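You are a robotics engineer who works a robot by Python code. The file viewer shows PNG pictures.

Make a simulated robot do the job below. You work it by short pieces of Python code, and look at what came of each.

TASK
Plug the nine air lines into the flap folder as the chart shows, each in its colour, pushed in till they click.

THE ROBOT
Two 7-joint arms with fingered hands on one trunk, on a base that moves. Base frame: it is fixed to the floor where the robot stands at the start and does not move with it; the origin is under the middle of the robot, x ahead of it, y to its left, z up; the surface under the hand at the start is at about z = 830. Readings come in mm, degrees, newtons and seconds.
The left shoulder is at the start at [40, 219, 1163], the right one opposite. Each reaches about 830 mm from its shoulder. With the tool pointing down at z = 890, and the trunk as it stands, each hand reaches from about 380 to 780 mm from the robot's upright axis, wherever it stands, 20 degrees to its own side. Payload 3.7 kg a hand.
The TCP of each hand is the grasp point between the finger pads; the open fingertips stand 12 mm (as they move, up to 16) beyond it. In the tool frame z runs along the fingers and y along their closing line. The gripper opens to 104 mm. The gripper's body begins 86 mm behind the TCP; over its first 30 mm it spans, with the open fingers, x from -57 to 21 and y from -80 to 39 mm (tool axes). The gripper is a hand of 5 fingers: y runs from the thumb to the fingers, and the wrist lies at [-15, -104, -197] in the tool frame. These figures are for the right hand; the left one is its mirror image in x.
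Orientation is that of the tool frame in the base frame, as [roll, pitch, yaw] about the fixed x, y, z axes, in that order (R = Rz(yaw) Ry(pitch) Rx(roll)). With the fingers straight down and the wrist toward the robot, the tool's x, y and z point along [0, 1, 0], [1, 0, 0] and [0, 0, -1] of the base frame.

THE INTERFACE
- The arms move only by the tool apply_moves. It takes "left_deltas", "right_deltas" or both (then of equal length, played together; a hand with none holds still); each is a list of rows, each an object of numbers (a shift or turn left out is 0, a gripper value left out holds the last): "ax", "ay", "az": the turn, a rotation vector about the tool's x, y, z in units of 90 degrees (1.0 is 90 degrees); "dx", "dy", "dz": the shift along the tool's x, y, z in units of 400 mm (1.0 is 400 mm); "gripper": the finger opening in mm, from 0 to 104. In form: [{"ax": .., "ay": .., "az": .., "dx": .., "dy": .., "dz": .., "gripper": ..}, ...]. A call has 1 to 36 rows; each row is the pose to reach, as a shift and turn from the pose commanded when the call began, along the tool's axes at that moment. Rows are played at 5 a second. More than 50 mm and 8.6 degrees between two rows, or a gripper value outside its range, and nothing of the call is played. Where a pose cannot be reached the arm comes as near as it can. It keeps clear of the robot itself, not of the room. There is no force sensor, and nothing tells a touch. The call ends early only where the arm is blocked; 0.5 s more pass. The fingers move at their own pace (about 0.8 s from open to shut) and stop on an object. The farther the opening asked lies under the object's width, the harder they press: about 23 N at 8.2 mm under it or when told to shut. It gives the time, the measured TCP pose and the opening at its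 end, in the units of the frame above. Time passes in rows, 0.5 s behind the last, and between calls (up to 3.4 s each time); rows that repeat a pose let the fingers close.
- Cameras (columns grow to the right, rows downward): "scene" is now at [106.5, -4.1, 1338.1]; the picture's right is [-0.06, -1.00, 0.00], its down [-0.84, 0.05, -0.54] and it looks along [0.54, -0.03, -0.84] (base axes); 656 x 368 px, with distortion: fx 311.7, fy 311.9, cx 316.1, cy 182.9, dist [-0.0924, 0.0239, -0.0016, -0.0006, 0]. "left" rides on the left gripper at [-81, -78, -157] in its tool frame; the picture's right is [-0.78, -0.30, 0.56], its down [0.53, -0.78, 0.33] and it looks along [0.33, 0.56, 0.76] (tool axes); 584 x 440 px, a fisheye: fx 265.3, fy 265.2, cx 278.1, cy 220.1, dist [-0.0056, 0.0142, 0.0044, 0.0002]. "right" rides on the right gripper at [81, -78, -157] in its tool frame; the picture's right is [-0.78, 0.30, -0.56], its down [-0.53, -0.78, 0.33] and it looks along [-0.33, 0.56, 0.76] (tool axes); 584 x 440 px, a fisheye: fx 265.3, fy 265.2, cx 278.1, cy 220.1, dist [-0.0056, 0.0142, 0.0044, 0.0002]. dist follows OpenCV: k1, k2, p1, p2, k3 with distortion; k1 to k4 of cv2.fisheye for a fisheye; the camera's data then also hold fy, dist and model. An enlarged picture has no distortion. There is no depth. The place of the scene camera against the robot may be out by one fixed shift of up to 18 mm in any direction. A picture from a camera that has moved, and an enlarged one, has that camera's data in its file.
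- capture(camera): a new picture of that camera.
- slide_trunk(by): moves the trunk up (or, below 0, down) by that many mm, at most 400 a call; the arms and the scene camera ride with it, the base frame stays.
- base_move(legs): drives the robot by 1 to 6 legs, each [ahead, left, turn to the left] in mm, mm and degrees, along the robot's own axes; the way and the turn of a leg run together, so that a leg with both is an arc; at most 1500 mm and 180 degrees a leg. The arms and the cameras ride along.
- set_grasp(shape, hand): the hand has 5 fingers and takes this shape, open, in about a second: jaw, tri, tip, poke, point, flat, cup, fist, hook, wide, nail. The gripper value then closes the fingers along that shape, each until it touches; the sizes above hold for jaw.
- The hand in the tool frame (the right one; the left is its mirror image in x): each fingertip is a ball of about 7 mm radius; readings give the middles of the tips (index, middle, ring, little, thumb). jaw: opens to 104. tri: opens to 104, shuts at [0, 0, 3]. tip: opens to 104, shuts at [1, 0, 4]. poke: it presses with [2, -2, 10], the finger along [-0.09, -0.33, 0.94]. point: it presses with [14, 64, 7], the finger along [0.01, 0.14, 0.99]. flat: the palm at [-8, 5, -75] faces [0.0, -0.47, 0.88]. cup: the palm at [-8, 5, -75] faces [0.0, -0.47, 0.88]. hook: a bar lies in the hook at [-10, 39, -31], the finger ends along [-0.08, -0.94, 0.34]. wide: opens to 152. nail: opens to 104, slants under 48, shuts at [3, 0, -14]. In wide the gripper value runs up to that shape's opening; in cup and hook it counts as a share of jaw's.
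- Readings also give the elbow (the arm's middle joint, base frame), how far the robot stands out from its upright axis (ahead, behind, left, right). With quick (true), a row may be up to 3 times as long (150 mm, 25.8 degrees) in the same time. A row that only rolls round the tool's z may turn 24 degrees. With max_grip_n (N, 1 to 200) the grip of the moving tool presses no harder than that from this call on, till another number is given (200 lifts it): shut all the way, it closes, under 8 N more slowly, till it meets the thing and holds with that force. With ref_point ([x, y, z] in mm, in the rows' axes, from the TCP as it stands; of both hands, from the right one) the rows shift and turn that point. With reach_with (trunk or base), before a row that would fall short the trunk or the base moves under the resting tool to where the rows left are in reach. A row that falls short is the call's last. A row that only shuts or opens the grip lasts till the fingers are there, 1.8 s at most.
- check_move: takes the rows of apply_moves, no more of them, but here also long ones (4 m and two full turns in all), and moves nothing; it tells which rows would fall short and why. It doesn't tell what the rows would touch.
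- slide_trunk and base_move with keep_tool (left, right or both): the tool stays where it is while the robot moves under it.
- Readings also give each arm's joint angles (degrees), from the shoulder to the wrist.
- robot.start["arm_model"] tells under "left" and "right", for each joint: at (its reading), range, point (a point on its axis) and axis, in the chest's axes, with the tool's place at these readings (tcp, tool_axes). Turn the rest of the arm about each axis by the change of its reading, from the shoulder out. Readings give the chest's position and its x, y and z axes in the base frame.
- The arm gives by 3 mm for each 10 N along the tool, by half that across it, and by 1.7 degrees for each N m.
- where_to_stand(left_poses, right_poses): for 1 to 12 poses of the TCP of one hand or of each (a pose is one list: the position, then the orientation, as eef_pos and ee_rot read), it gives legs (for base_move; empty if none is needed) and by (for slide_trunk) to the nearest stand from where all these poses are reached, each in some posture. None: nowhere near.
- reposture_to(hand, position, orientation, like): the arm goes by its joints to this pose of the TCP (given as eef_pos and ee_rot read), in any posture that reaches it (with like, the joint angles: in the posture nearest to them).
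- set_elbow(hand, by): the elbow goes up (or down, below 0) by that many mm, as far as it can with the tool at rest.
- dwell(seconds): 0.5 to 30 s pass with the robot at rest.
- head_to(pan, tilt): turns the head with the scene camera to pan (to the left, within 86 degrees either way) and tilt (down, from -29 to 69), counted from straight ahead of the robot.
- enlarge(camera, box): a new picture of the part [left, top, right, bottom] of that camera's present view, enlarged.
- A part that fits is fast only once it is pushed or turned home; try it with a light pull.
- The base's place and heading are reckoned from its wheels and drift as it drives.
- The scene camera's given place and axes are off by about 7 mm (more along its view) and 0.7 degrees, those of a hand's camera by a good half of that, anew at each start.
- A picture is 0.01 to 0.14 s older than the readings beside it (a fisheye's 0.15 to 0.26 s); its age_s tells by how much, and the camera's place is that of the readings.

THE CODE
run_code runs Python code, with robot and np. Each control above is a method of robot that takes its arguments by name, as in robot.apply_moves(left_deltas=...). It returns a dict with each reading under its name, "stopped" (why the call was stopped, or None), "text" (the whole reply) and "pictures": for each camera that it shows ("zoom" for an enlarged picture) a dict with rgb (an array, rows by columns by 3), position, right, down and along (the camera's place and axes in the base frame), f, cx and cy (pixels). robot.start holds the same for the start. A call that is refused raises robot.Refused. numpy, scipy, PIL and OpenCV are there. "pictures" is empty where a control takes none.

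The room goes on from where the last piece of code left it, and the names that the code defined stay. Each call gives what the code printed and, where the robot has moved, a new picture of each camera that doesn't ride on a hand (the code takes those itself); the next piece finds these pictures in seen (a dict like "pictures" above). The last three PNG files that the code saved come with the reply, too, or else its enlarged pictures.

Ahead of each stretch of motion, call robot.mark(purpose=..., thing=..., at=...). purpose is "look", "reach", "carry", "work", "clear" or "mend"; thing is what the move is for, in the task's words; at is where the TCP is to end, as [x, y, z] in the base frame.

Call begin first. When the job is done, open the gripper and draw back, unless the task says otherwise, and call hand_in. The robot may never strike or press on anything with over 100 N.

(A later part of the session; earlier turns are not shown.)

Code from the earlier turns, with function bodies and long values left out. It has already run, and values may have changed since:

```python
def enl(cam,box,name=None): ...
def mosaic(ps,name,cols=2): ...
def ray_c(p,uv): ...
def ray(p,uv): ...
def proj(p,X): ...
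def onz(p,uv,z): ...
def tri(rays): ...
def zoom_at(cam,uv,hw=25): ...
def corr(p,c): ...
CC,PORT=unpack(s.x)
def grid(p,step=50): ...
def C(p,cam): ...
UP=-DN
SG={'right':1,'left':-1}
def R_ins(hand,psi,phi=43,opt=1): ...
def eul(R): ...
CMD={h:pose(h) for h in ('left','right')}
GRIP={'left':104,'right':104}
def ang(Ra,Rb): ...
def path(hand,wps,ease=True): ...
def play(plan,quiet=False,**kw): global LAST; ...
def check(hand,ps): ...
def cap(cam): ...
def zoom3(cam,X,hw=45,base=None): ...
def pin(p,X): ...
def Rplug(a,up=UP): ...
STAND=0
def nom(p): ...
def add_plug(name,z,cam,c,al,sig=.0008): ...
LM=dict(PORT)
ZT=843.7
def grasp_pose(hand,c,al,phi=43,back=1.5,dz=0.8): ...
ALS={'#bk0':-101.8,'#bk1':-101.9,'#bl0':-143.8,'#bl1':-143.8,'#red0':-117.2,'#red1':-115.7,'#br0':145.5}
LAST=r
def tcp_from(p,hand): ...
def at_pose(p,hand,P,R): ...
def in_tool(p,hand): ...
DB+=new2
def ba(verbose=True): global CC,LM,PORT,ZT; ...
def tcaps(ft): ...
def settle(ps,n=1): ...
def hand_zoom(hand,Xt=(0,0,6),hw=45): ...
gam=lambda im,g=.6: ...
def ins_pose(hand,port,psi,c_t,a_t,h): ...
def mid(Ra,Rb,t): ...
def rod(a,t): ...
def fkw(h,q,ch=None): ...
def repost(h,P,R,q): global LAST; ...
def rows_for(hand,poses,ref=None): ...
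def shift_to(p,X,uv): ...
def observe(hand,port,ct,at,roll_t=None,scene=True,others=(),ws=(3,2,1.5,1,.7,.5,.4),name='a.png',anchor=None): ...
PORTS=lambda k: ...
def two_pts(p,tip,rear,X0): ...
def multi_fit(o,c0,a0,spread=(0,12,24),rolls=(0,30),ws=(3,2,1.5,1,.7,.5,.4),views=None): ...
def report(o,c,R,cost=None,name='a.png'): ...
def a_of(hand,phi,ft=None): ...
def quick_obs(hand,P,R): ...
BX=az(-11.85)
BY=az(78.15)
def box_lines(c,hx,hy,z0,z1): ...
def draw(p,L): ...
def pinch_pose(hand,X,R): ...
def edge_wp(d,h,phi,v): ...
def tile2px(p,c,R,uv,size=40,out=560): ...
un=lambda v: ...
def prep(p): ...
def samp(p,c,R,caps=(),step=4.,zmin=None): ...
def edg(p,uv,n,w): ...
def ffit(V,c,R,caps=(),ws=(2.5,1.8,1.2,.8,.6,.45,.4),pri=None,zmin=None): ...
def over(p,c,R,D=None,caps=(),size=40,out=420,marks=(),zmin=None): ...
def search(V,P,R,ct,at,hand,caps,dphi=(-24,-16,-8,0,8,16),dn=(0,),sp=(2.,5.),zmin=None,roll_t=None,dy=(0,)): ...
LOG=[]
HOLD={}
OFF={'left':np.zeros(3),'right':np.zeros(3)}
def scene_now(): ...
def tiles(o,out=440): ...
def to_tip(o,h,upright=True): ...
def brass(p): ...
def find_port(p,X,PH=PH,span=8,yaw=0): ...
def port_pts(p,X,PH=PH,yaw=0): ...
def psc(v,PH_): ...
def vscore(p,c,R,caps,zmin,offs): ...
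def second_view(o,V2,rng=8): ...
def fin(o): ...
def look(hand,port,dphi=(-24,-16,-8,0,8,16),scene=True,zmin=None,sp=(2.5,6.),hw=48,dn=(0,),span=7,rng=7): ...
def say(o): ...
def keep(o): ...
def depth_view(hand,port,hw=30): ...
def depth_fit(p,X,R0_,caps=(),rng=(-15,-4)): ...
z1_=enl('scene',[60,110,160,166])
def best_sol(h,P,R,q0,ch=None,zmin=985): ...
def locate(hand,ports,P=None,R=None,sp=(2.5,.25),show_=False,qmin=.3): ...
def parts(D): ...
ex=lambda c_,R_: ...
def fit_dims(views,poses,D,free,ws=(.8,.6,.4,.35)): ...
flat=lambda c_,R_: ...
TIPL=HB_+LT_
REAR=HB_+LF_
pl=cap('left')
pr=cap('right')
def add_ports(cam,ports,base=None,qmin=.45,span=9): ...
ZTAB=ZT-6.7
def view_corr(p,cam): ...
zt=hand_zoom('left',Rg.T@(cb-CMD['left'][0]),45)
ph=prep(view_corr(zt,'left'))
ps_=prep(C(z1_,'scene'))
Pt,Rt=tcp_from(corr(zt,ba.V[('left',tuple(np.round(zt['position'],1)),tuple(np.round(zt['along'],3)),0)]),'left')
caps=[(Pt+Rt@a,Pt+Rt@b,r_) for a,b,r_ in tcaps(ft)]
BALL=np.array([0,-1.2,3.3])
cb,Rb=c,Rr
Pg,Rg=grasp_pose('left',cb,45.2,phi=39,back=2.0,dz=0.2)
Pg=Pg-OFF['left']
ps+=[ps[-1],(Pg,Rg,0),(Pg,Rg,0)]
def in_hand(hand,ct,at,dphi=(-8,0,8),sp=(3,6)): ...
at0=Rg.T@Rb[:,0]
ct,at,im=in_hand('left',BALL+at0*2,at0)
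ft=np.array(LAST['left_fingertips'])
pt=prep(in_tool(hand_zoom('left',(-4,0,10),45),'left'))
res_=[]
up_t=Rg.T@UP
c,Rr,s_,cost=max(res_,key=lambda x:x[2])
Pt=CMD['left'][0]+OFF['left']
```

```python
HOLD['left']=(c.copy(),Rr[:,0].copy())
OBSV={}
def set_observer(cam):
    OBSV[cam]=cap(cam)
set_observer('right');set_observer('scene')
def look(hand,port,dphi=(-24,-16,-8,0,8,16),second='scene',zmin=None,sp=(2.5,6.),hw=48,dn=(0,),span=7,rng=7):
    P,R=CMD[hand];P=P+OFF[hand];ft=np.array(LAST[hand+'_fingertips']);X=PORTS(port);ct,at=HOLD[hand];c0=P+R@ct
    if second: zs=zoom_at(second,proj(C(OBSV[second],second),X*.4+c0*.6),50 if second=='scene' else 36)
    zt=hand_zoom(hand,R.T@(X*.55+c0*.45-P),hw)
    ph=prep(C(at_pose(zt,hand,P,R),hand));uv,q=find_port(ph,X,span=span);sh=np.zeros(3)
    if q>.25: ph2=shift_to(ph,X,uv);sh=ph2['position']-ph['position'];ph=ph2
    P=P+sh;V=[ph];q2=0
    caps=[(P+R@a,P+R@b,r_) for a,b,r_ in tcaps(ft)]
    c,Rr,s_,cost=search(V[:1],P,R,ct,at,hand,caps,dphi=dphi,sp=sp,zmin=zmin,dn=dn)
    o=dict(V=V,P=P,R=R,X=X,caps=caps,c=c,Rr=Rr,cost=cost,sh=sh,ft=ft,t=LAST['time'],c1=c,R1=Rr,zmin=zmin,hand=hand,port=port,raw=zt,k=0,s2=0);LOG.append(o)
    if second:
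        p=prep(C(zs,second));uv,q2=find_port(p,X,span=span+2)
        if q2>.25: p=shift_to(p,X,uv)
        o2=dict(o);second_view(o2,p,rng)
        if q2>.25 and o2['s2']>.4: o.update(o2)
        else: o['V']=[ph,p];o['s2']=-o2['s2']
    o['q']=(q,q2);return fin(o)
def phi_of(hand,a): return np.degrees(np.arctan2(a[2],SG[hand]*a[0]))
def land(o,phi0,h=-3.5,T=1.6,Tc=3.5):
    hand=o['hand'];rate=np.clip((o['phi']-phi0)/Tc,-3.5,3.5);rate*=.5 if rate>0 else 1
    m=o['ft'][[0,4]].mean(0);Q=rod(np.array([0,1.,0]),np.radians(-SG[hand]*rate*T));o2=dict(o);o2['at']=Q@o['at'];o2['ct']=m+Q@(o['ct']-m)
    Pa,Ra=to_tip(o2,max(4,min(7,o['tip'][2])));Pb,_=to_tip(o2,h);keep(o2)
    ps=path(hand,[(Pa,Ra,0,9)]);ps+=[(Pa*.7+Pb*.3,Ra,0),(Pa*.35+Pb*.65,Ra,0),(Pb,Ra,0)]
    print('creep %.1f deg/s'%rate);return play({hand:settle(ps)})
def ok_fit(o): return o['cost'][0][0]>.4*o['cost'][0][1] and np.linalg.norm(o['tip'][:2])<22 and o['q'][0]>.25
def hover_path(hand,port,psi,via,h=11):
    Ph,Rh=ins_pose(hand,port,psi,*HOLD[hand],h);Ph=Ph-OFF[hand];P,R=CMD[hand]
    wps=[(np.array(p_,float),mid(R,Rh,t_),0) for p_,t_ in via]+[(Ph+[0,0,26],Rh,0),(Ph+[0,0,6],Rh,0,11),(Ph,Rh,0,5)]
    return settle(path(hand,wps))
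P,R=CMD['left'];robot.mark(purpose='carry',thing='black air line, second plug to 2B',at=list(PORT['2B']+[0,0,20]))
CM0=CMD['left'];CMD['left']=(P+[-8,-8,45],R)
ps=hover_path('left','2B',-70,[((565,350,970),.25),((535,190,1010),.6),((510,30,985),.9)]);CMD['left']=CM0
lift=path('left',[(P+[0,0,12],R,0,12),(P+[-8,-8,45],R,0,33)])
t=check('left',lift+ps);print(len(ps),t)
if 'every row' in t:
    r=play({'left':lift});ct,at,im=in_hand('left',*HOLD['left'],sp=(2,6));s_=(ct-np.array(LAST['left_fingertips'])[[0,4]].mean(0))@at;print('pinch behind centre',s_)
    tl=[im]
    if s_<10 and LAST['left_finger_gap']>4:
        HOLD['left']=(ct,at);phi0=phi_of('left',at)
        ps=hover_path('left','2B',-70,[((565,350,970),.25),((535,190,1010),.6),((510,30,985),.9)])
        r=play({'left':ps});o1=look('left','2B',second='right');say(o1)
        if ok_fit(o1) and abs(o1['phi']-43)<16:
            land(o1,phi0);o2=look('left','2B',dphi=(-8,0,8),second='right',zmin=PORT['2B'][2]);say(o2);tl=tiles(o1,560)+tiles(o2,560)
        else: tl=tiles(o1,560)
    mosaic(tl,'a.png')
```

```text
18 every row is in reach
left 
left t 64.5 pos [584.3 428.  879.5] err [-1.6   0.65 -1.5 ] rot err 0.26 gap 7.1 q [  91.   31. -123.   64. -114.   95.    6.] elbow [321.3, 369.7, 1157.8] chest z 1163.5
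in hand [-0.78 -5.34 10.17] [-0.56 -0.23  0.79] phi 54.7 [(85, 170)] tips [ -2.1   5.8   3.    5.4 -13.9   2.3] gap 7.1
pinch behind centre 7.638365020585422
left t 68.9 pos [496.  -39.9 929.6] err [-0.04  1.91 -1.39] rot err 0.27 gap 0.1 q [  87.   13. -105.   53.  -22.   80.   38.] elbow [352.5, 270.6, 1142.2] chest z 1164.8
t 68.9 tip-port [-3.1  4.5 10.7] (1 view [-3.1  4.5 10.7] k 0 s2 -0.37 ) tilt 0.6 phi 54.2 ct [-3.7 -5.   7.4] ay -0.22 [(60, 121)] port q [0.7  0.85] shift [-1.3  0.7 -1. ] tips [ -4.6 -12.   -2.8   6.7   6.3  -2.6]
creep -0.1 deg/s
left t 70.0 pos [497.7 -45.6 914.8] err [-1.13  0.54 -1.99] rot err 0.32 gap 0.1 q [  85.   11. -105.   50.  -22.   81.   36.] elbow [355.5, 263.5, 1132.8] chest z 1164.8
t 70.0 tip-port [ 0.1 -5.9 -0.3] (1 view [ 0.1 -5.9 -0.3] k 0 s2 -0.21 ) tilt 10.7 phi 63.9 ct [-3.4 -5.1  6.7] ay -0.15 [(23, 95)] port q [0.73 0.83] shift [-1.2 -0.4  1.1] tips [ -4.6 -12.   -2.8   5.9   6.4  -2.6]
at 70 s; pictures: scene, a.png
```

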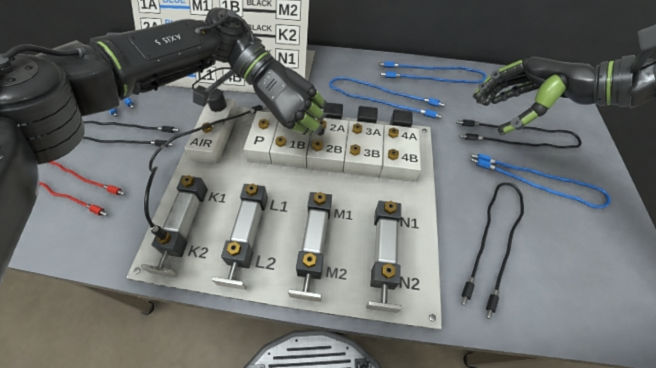

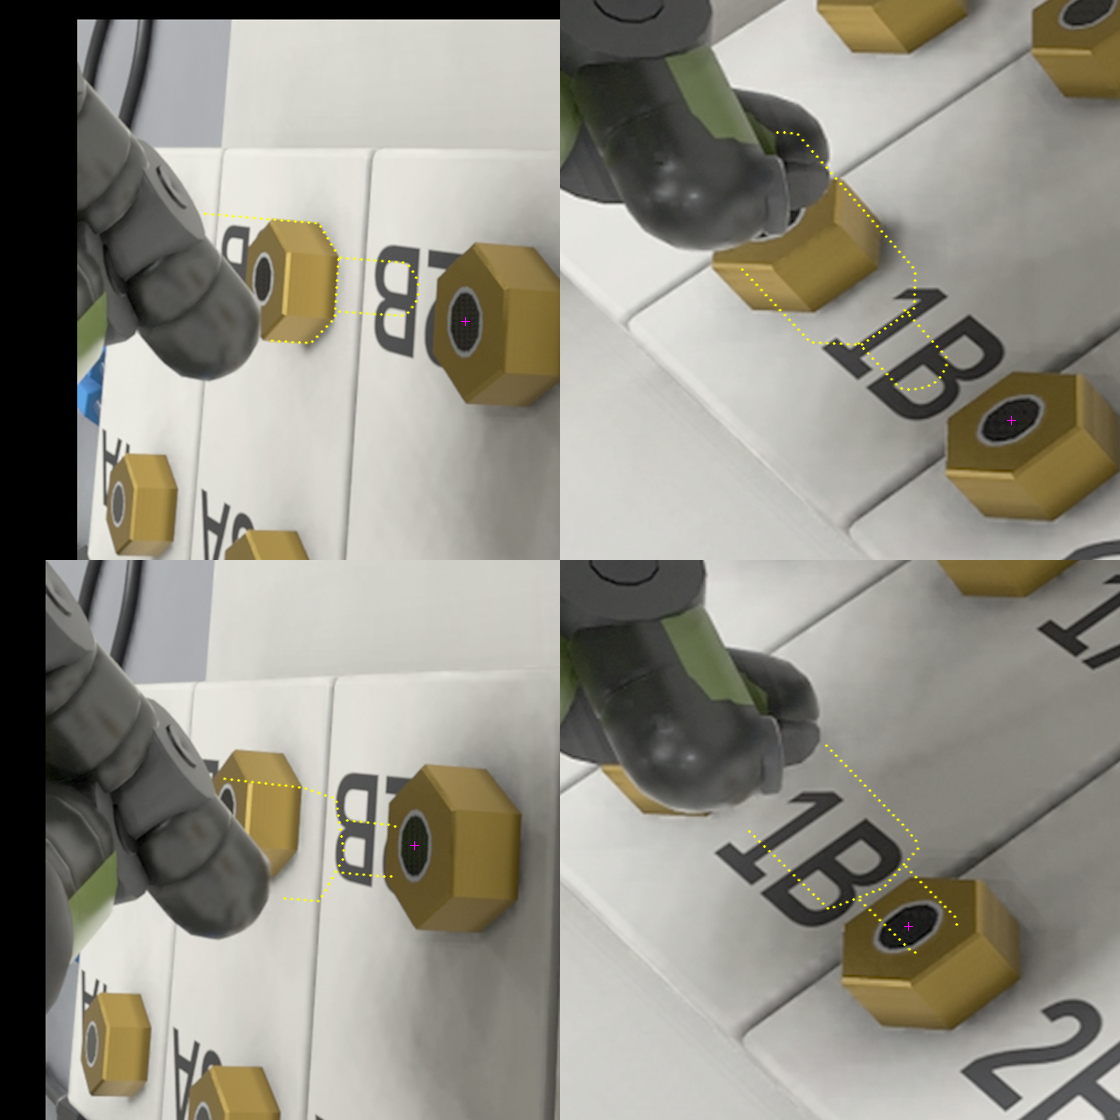

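```python
z1_=enl('scene',[190,75,310,143]);z2_=enl('right',[60,110,180,220]);pl=cap('left');pr=cap('right')
mosaic([gam(grid(z1_),.7),gam(grid(z2_),.7),gam(pl['rgb'],.7),gam(pr['rgb'],.7)],'a.png')
```

```text
at 70 s; pictures: a.png
```

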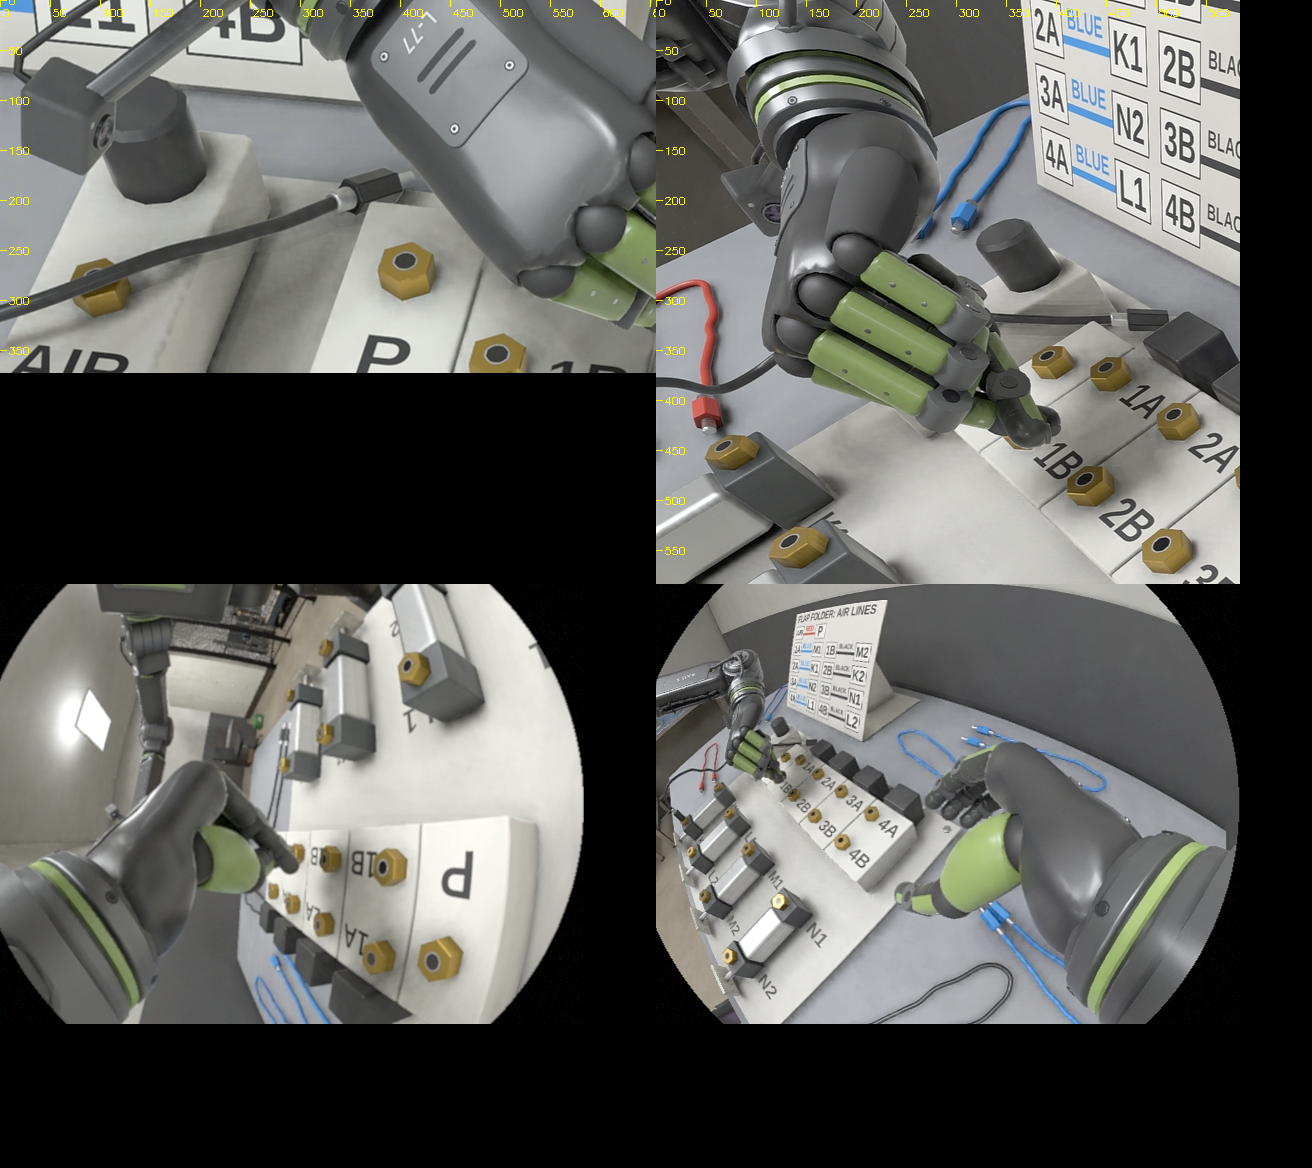

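```python
def anchored(z,cam,k):
    p=prep(C(z,cam));uv,q=find_port(p,PORTS(k),span=9);p2=shift_to(p,PORTS(k),uv);print(cam,k,round(q,2),p2['position']-p['position']);return p2
ps_=anchored(z1_,'scene','P');pr_=anchored(z2_,'right','P')
def tri2(pa,ua,pb,ub): 
    X,e=tri([(pa['position'],ray(pa,ua)),(pb['position'],ray(pb,ub))]);print(X,np.round(e,1));return X
Xr=tri2(ps_,(335,203),pr_,(457,320));Xf=tri2(ps_,(398,180),pr_,(510,320));a=un(Xf-Xr);print(a,np.linalg.norm(Xf-Xr))
def fit_free(V,c0,a,caps=(),ws=(2.5,2,1.5,1,.7,.5,.4),pri=None):
    return max([ffit(V,c0,Rplug(a)@rod(np.array([1.,0,0]),np.radians(ro)),caps,ws=ws,pri=pri) for ro in (0,20,40)],key=lambda x:x[2])
c,Rr,s_,cost=fit_free([ps_,pr_],Xr+a*REAR,a);print(c,eul(Rr),cost,'board coords from P',(c-PORT['P'])@BX,(c-PORT['P'])@BY)
mosaic([over(v,c,Rr,out=600,size=50) for v in (ps_,pr_)],'a.png')
for n,ua,ub in [('P back left',(368,203),(438,322))]: X=tri2(ps_,ua,pr_,ub);print(n,(X-PORT['P'])@BX,(X-PORT['P'])@BY)
print([( (X-PORT['P'])@BX,(X-PORT['P'])@BY) for X in onz(pr_,[(529,312),(487,343),(566,336)],889)])
```

```text
scene P 0.98 [ 0.23 -0.15  0.2 ]
right P 0.94 [-0.48  0.1  -0.12]
[627.26  95.04 853.76] [0. 0.]
[648.96  71.34 844.02] [0.3 0.3]
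[ 0.65 -0.71 -0.29] 33.58185065875828
[642.32  81.42 846.02] [  9.65  22.84 -42.67] [(34, 62), (35, 51)] board coords from P 72.96848140255953 37.46399280594788
[607.59  77.61 871.56] [0.2 0.2]
P back left 39.76012354202917 26.601598969072082
[(np.float64(70.28828787747791), np.float64(-50.05186320747255)), (np.float64(38.45921371483717), np.float64(-52.621973087832295)), (np.float64(68.73010508975025), np.float64(-90.82015327354523))]
at 70 s; pictures: a.png
```

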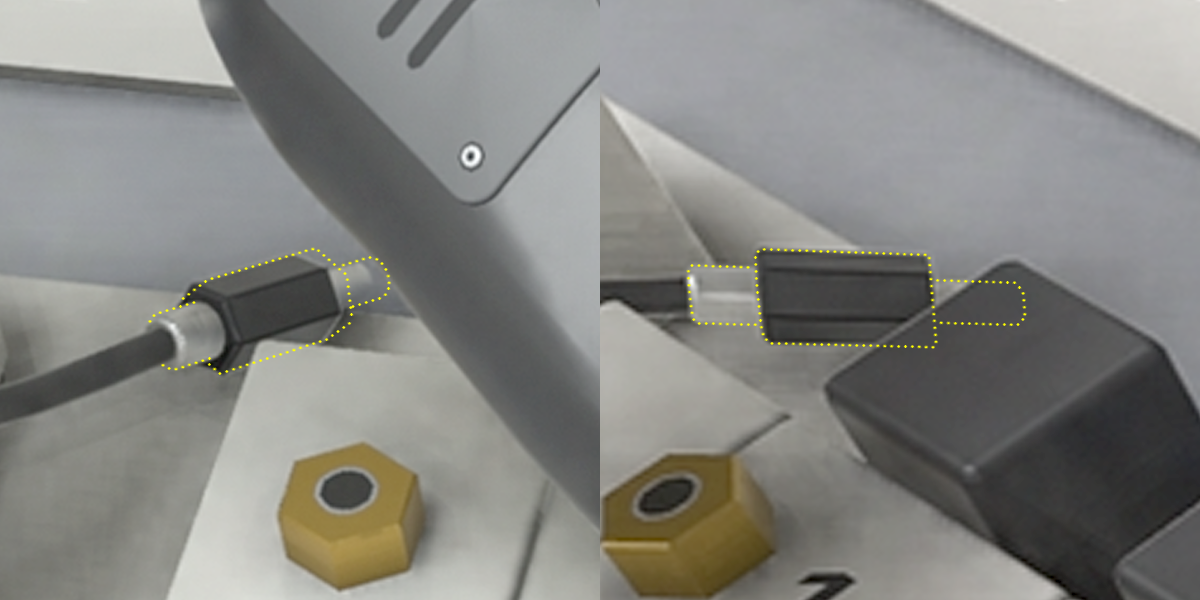

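```python
sc=cap('scene');OBSV['scene']=sc;Sn=C(sc,'scene')
for z_ in (880,890,900): print(onz(Sn,[(207,128),(195,132),(180,138),(165,145)],z_).round())
Rt_=R_ins('left',-50,47);Pt_=np.array([535,205,945.])
P,R=CMD['left']
ps=settle(path('left',[(P+[0,10,35],R,26,25),(Pt_+[0,-60,12],mid(R,Rt_,.7),26),(Pt_,Rt_,26,25)]));t=check('left',ps);print(t)
if 'every row' in t:
    robot.mark(purpose='mend',thing='black air line, slipped behind block P',at=list(Pt_-[0,0,55]))
    r=play({'left':ps},max_grip_n=8)
    za=enl('scene',[130,95,270,174]);zb=zoom3('right',np.array([545,190,890.]),45);zc=hand_zoom('left',(-30,0,40),70)
    mosaic([gam(grid(za),.7),gam(grid(zb),.7),gam(grid(zc),.7),gam(cap('left')['rgb'],.7)],'a.png')
```

```text
[[559. 174. 880.]
 [550. 197. 880.]
 [536. 225. 880.]
 [520. 252. 880.]]
[[549. 170. 890.]
 [540. 192. 890.]
 [527. 220. 890.]
 [511. 246. 890.]]
[[540. 165. 900.]
 [531. 187. 900.]
 [518. 214. 900.]
 [503. 240. 900.]]
every row is in reach
left 
left t 72.5 pos [533.  206.8 944.6] err [-2.   1.8 -0.4] rot err 0.15 gap 26.4 q [  91.   50. -105.   72.  -28.   72.   29.] elbow [256.0, 451.6, 1166.7] chest z 1164.2
at 72 s; pictures: scene, a.png
```

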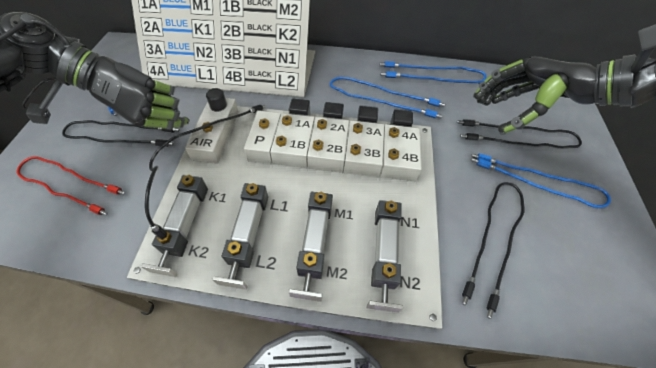

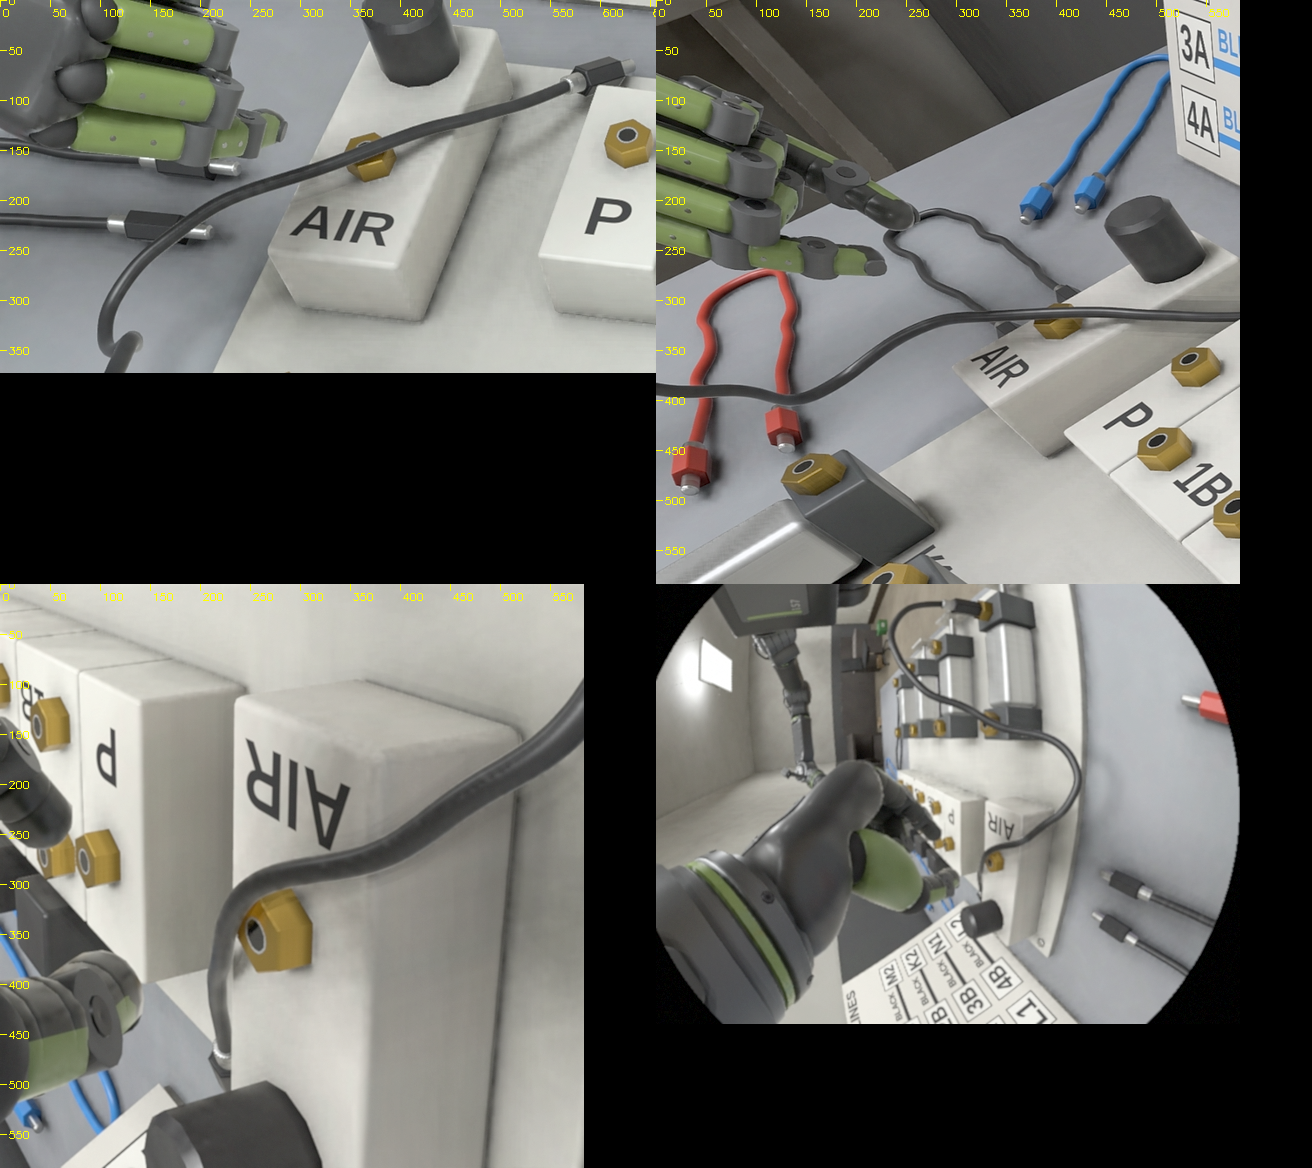

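```python
pa=anchored(za,'scene','P');pb=anchored(zb,'right','P');pc=anchored(at_pose(zc,'left',CMD['left'][0]+OFF['left'],CMD['left'][1]),'left','P')
def poly_d(u,Pl):
    Pl=np.array(Pl,float);a=Pl[:-1];b=Pl[1:];t=np.clip(((u[:,None]-a)*(b-a)).sum(2)/((b-a)**2).sum(1),0,1);return np.linalg.norm(u[:,None]-a-t[...,None]*(b-a),axis=2).min(1)
def curve3(p,pts,others,zs=np.arange(825,1000,.5)):
    out=[]
    for u in pts:
        d=ray(p,u);X=p['position']+np.outer((zs-p['position'][2])/d[2],d);e=sum(poly_d(pin(q,X),Pl)**2 for q,Pl in others);i=e.argmin();out.append(X[i]);print(u,X[i].round(1),round(e[i]**.5,1))
    return np.array(out)
TB=curve3(pa,[(420,133),(370,150),(330,166),(300,177),(260,190),(220,205),(185,227)],[(pb,[(584,316),(500,314),(420,313),(360,315),(300,319),(260,331),(220,357),(180,385),(140,400)]),(pc,[(222,450),(219,390),(226,335),(250,303),(300,286),(360,272),(410,245),(470,204),(530,167),(584,110)])])
```

```text
scene P 0.98 [ 0.31 -0.07  0.28]
right P 0.95 [-0.8   0.43  0.23]
left P 0.84 [-1.54 -0.03 -0.9 ]
(420, 133) [572.3 153.  882. ] 0.8
(370, 150) [556.9 171.2 888.5] 0.8
(330, 166) [546.5 186.5 890.5] 1.6
(300, 177) [541.8 198.9 889.5] 2.3
(260, 190) [535.8 215.1 889. ] 2.2
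(220, 205) [529.7 231.5 887.5] 1.5
(185, 227) [520.8 245.7 884.5] 1.5
at 72 s; pictures: none, as the robot has not moved
```

```python
Rt_=R_ins('left',-67,47);Pg=np.array([540.3,204.5,888.5])-Rt_@BALL-OFF['left']
robot.mark(purpose='mend',thing='black air line, pinch the tube',at=list(Pg))
ps=path('left',[(Pg+[0,0,22],Rt_,26,20),(Pg,Rt_,26,8)]);ps+=[ps[-1],(Pg,Rt_,0),(Pg,Rt_,0)]
r=play({'left':ps});print(r['left_fingertips'])
mosaic([gam(hand_zoom('left',(0,0,6),45)['rgb']),gam(zoom3('right',Pg,36)['rgb'])],'a.png')
```

```text
left t 75.6 pos [538.3 205.8 889.6] err [-0.52 -0.   -0.11] rot err 0.20 gap 0.0 q [  83.   37. -104.   48.  -30.   91.   10.] elbow [304.2, 395.2, 1128.5] chest z 1164.2
[[-0.9, 6.8, 4.6], [9.3, -4.2, -49.9], [25.4, -7.5, -57.5], [35.5, -7.2, -65.2], [-0.6, -8.5, 2.7]]
at 76 s; pictures: scene, a.png
```

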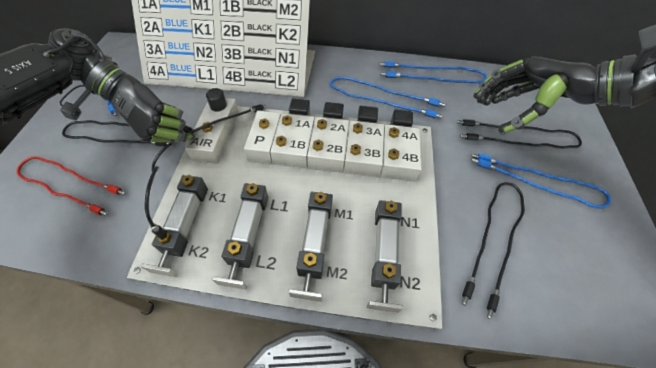

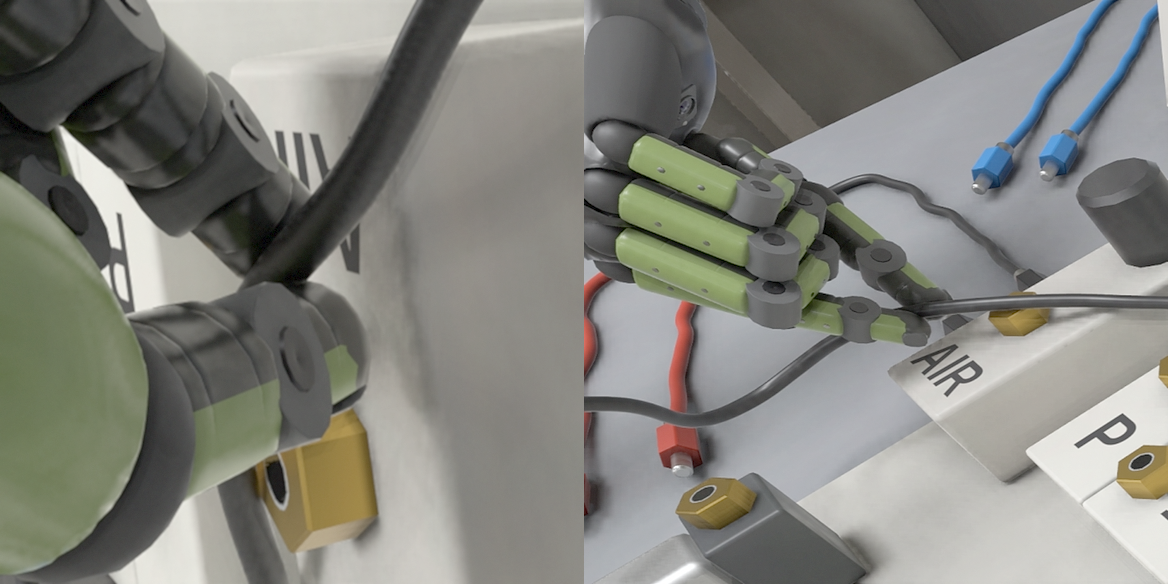

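```python
P,R=CMD['left']
robot.mark(purpose='mend',thing='black air line, lift it out of the gap',at=[560,165,1040])
r=play({'left':path('left',[(P+[3,-5,25],R,0,14),(P+[18,-35,110],R,0,30)])});print(r['left_fingertips'])
mosaic([gam(hand_zoom('left',(0,0,6),45)['rgb']),gam(zoom3('right',P+[30,-50,50],60)['rgb']),gam(enl('scene',[130,30,330,180])['rgb'])],'a.png')
```

```text
left t 77.3 pos [554.1 172.5 999.8] err [-2.72  1.7   0.09] rot err 0.20 gap 0.0 q [  94.   34. -103.   50.  -27.   94.   22.] elbow [312.5, 381.6, 1183.4] chest z 1165.7
[[-0.9, 6.8, 4.6], [8.3, -1.8, -59.2], [25.1, -3.9, -66.6], [37.1, -5.6, -70.7], [0.3, -7.2, 3.4]]
at 78 s; pictures: scene, a.png
```

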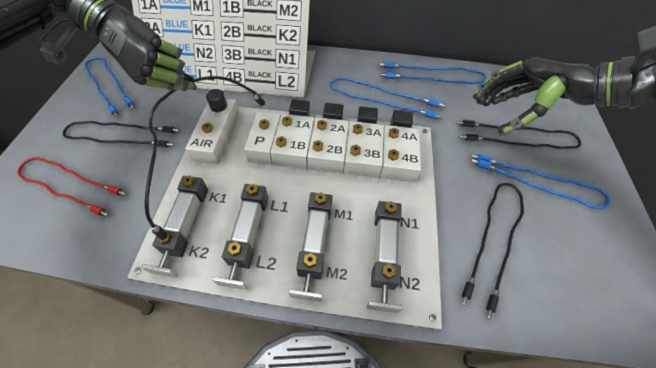

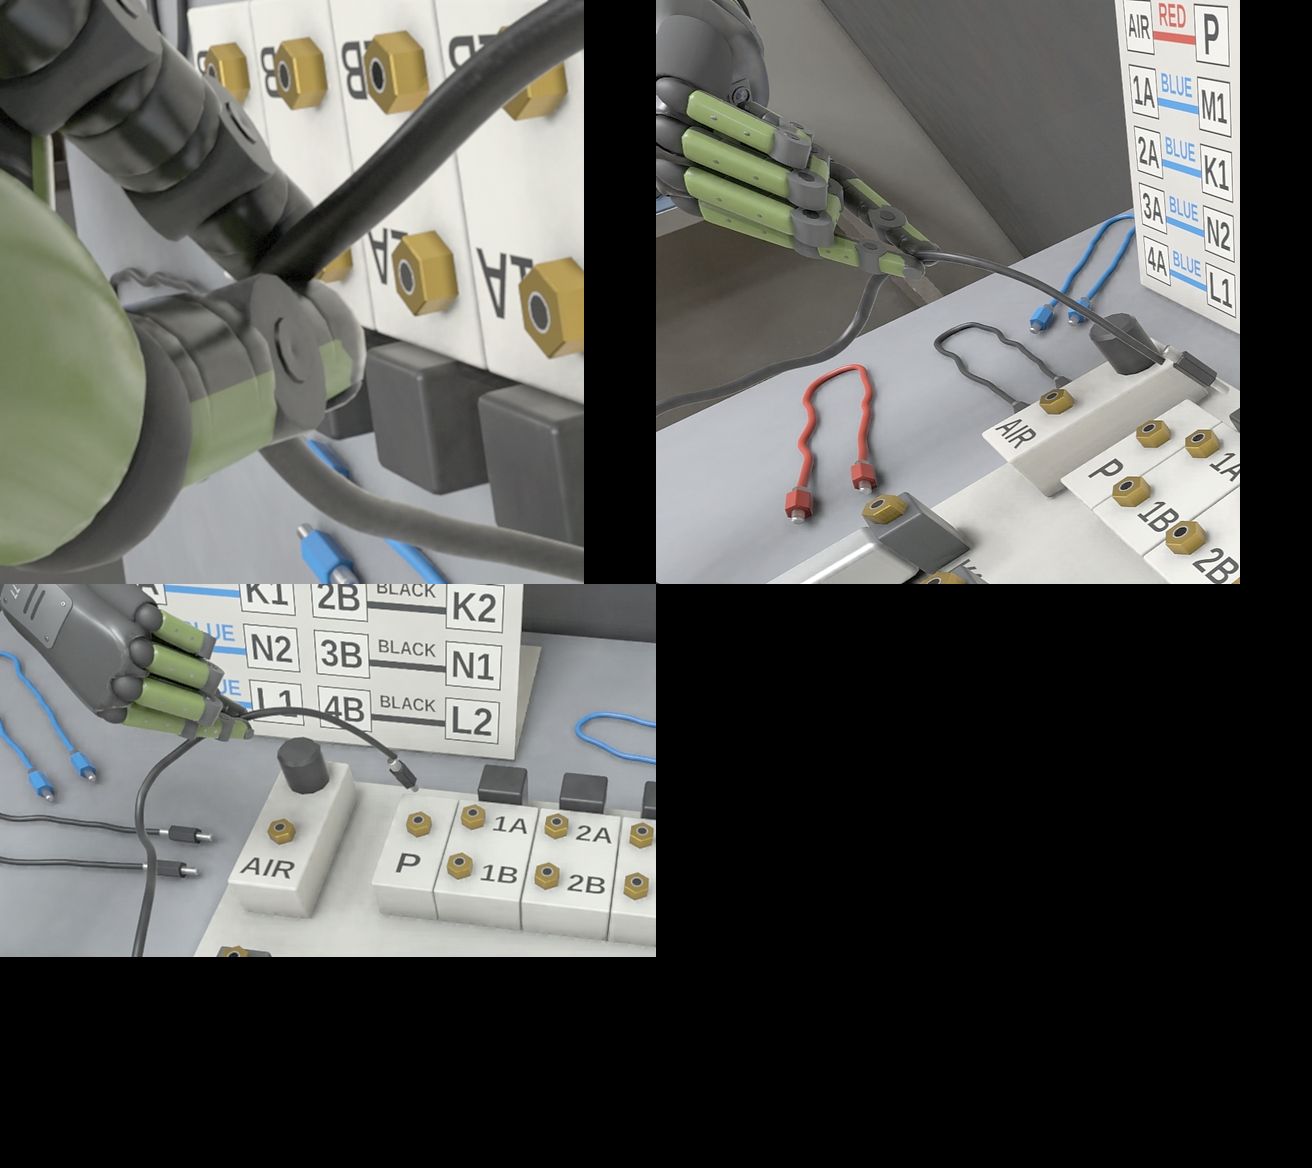

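```python
P,R=CMD['left']
robot.mark(purpose='mend',thing='black air line, lay its plug on the open table',at=[400,305,870])
ps=path('left',[(np.array([545,185,1050.]),R_ins('left',-58,47),0,35),(np.array([480,290,1050.]),R_ins('left',-5,47),0),(np.array([440,325,965.]),R_ins('left',28,47),0)]);t=check('left',ps);print(t)
if 'every row' in t:
    r=play({'left':settle(ps)})
    za=enl('scene',[30,90,230,250]);zb=zoom3('right',np.array([500,330,880.]),45)
    mosaic([gam(grid(za),.7),gam(grid(zb),.7),gam(cap('left')['rgb'],.7)],'a.png')
```

```text
every row is in reach
left 
left t 81.1 pos [438.  326.9 963.8] err [-2.   1.9 -1.2] rot err 0.41 gap 0.0 q [ 107.   92. -118.  133. -130.   34.  163.] elbow [46.9, 538.4, 1158.6] chest z 1167.1
at 81 s; pictures: scene, a.png
```

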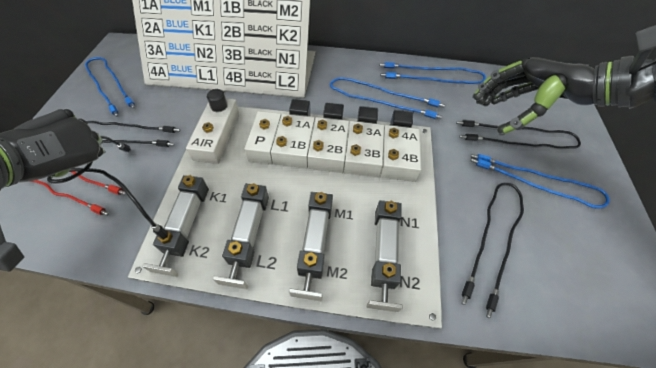

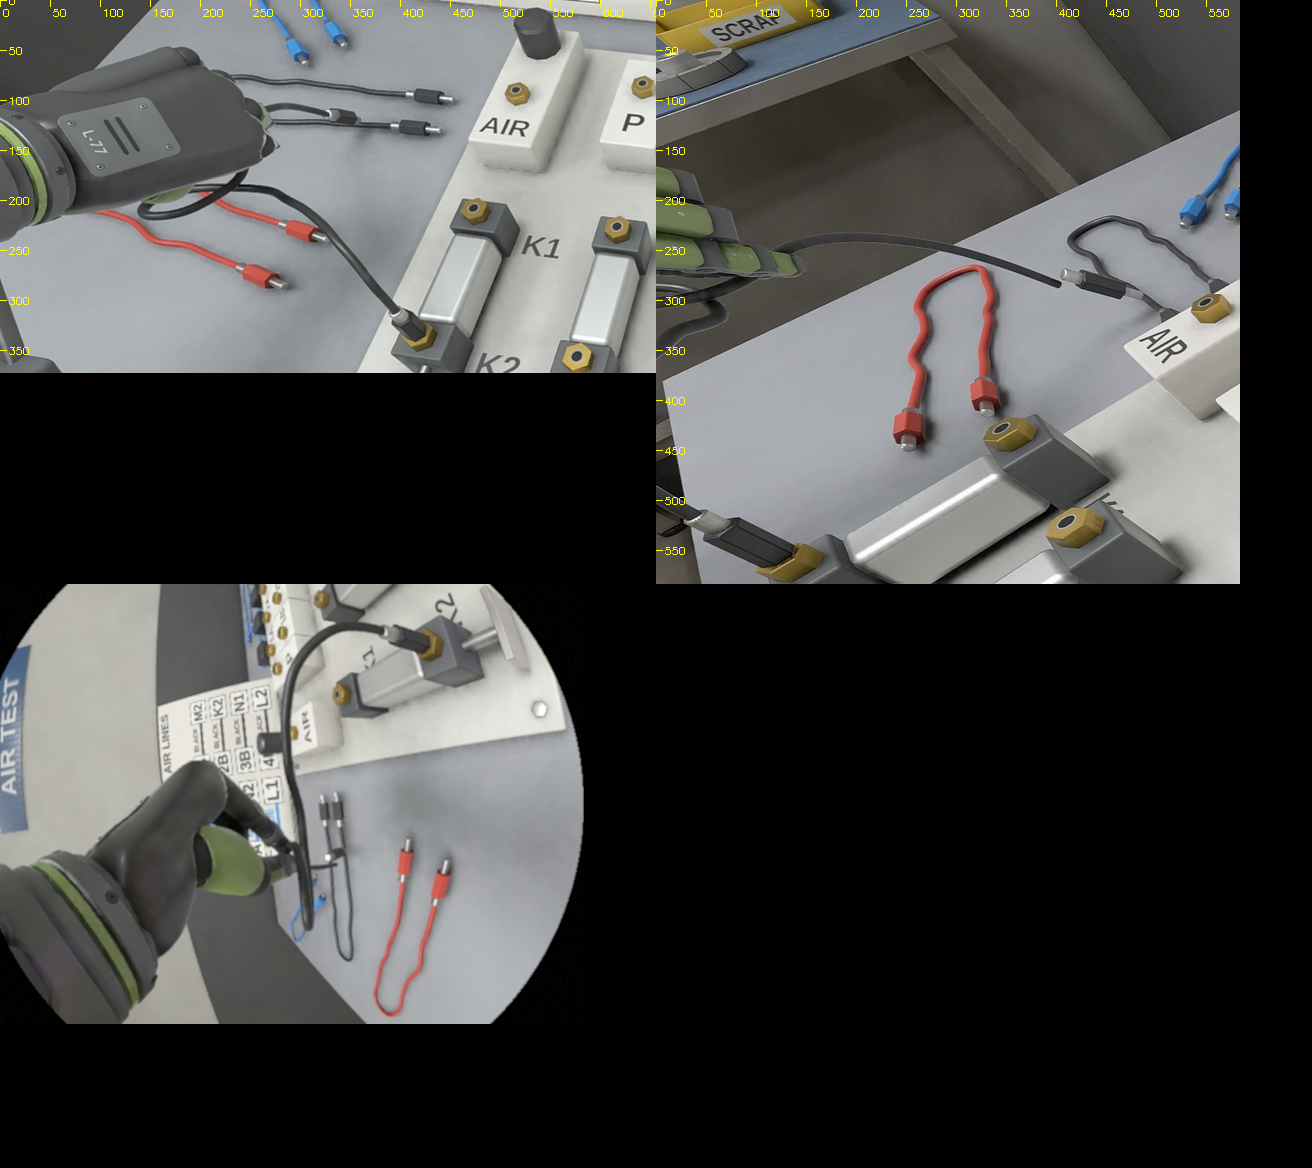

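```python
za=enl('scene',[80,115,180,171]);zb=zoom3('right',np.array([550,340,870.]),36)
mosaic([gam(grid(za),.7),gam(grid(zb),.7),gam(enl('scene',[10,90,230,270])['rgb'],.7)],'a.png')
```

```text
at 84 s; pictures: a.png
```

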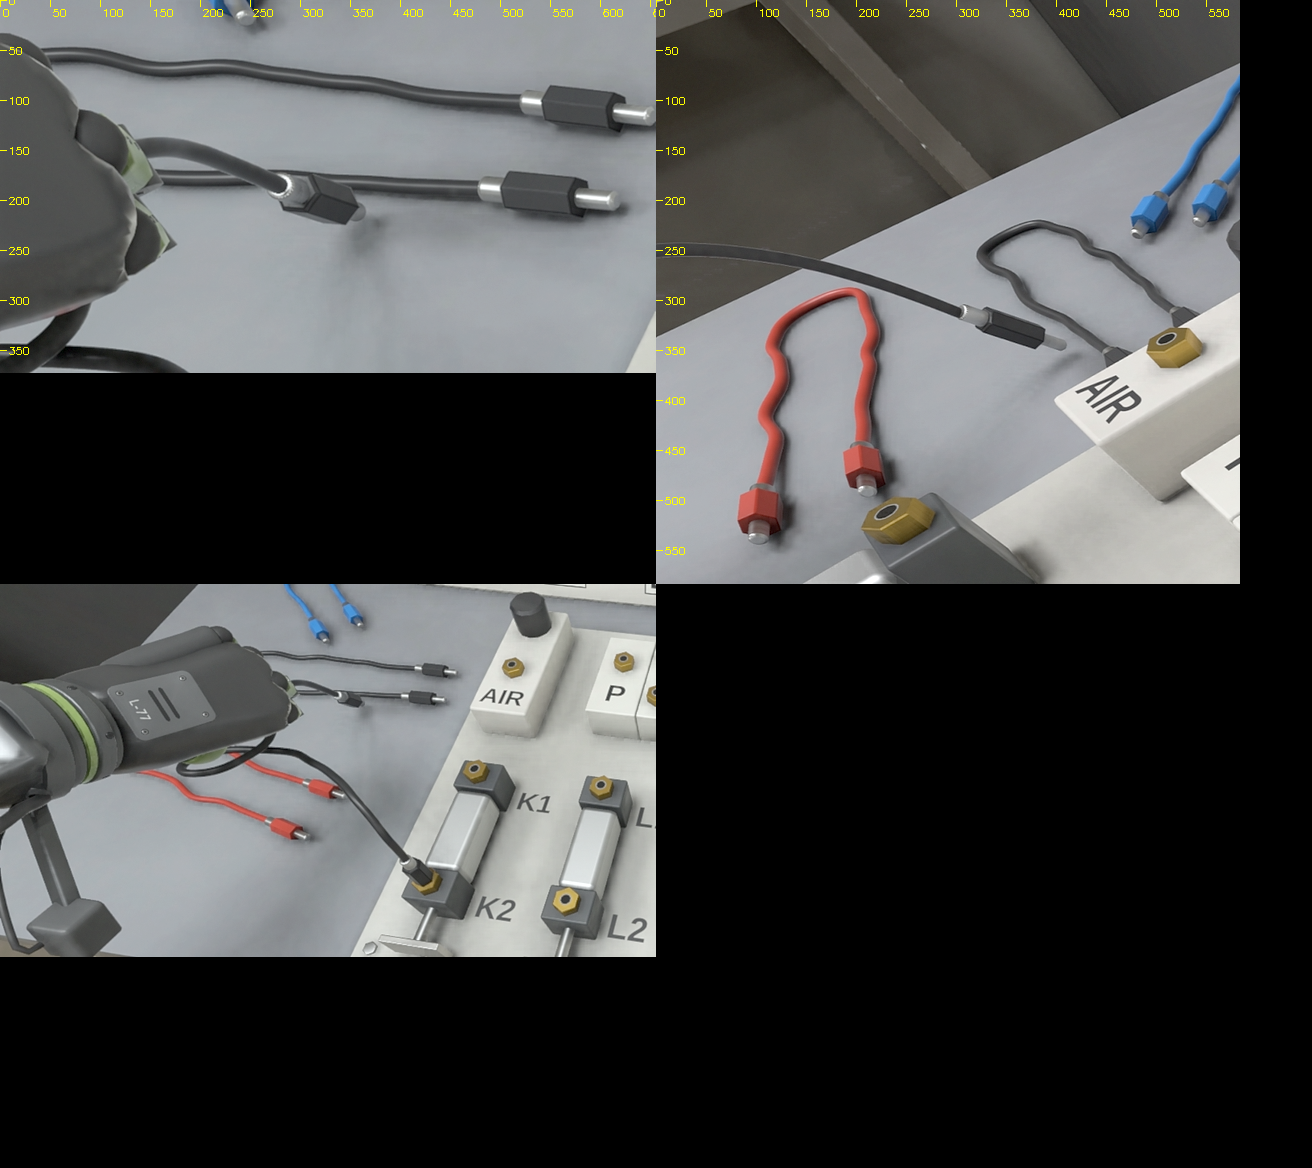

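```python
P,R=CMD['left'];R2_=R_ins('left',22,50);P2=np.array([392,322,893.])
ps=path('left',[(P2,R2_,0,22)]);ps+=[(P2,R2_,34),(P2,R2_,34)]
CM0=CMD['left'];CMD['left']=(P2,R2_);GRIP['left']=34;ps+=path('left',[(P2+[0,0,25],R2_,34,14),(P2+[30,0,95],R2_,30,35)]);CMD['left']=CM0;GRIP['left']=0
t=check('left',ps);print(t)
if 'every row' in t:
    r=play({'left':settle(ps)})
    za=enl('scene',[80,125,180,181]);zb=zoom3('right',np.array([520,340,850.]),36)
    mosaic([gam(grid(za),.7),gam(grid(zb),.7),gam(cap('left')['rgb'],.7),gam(enl('scene',[10,90,230,270])['rgb'],.7)],'a.png')
```

```text
every row is in reach
left 
left t 87.5 pos [419.7 323.3 987.7] err [-2.3  1.3 -0.3] rot err 0.22 gap 30.3 q [ 102.   96. -105.  133. -106.   37.  141.] elbow [25.7, 538.6, 1157.5] chest z 1167.1
at 87 s; pictures: scene, a.png
```

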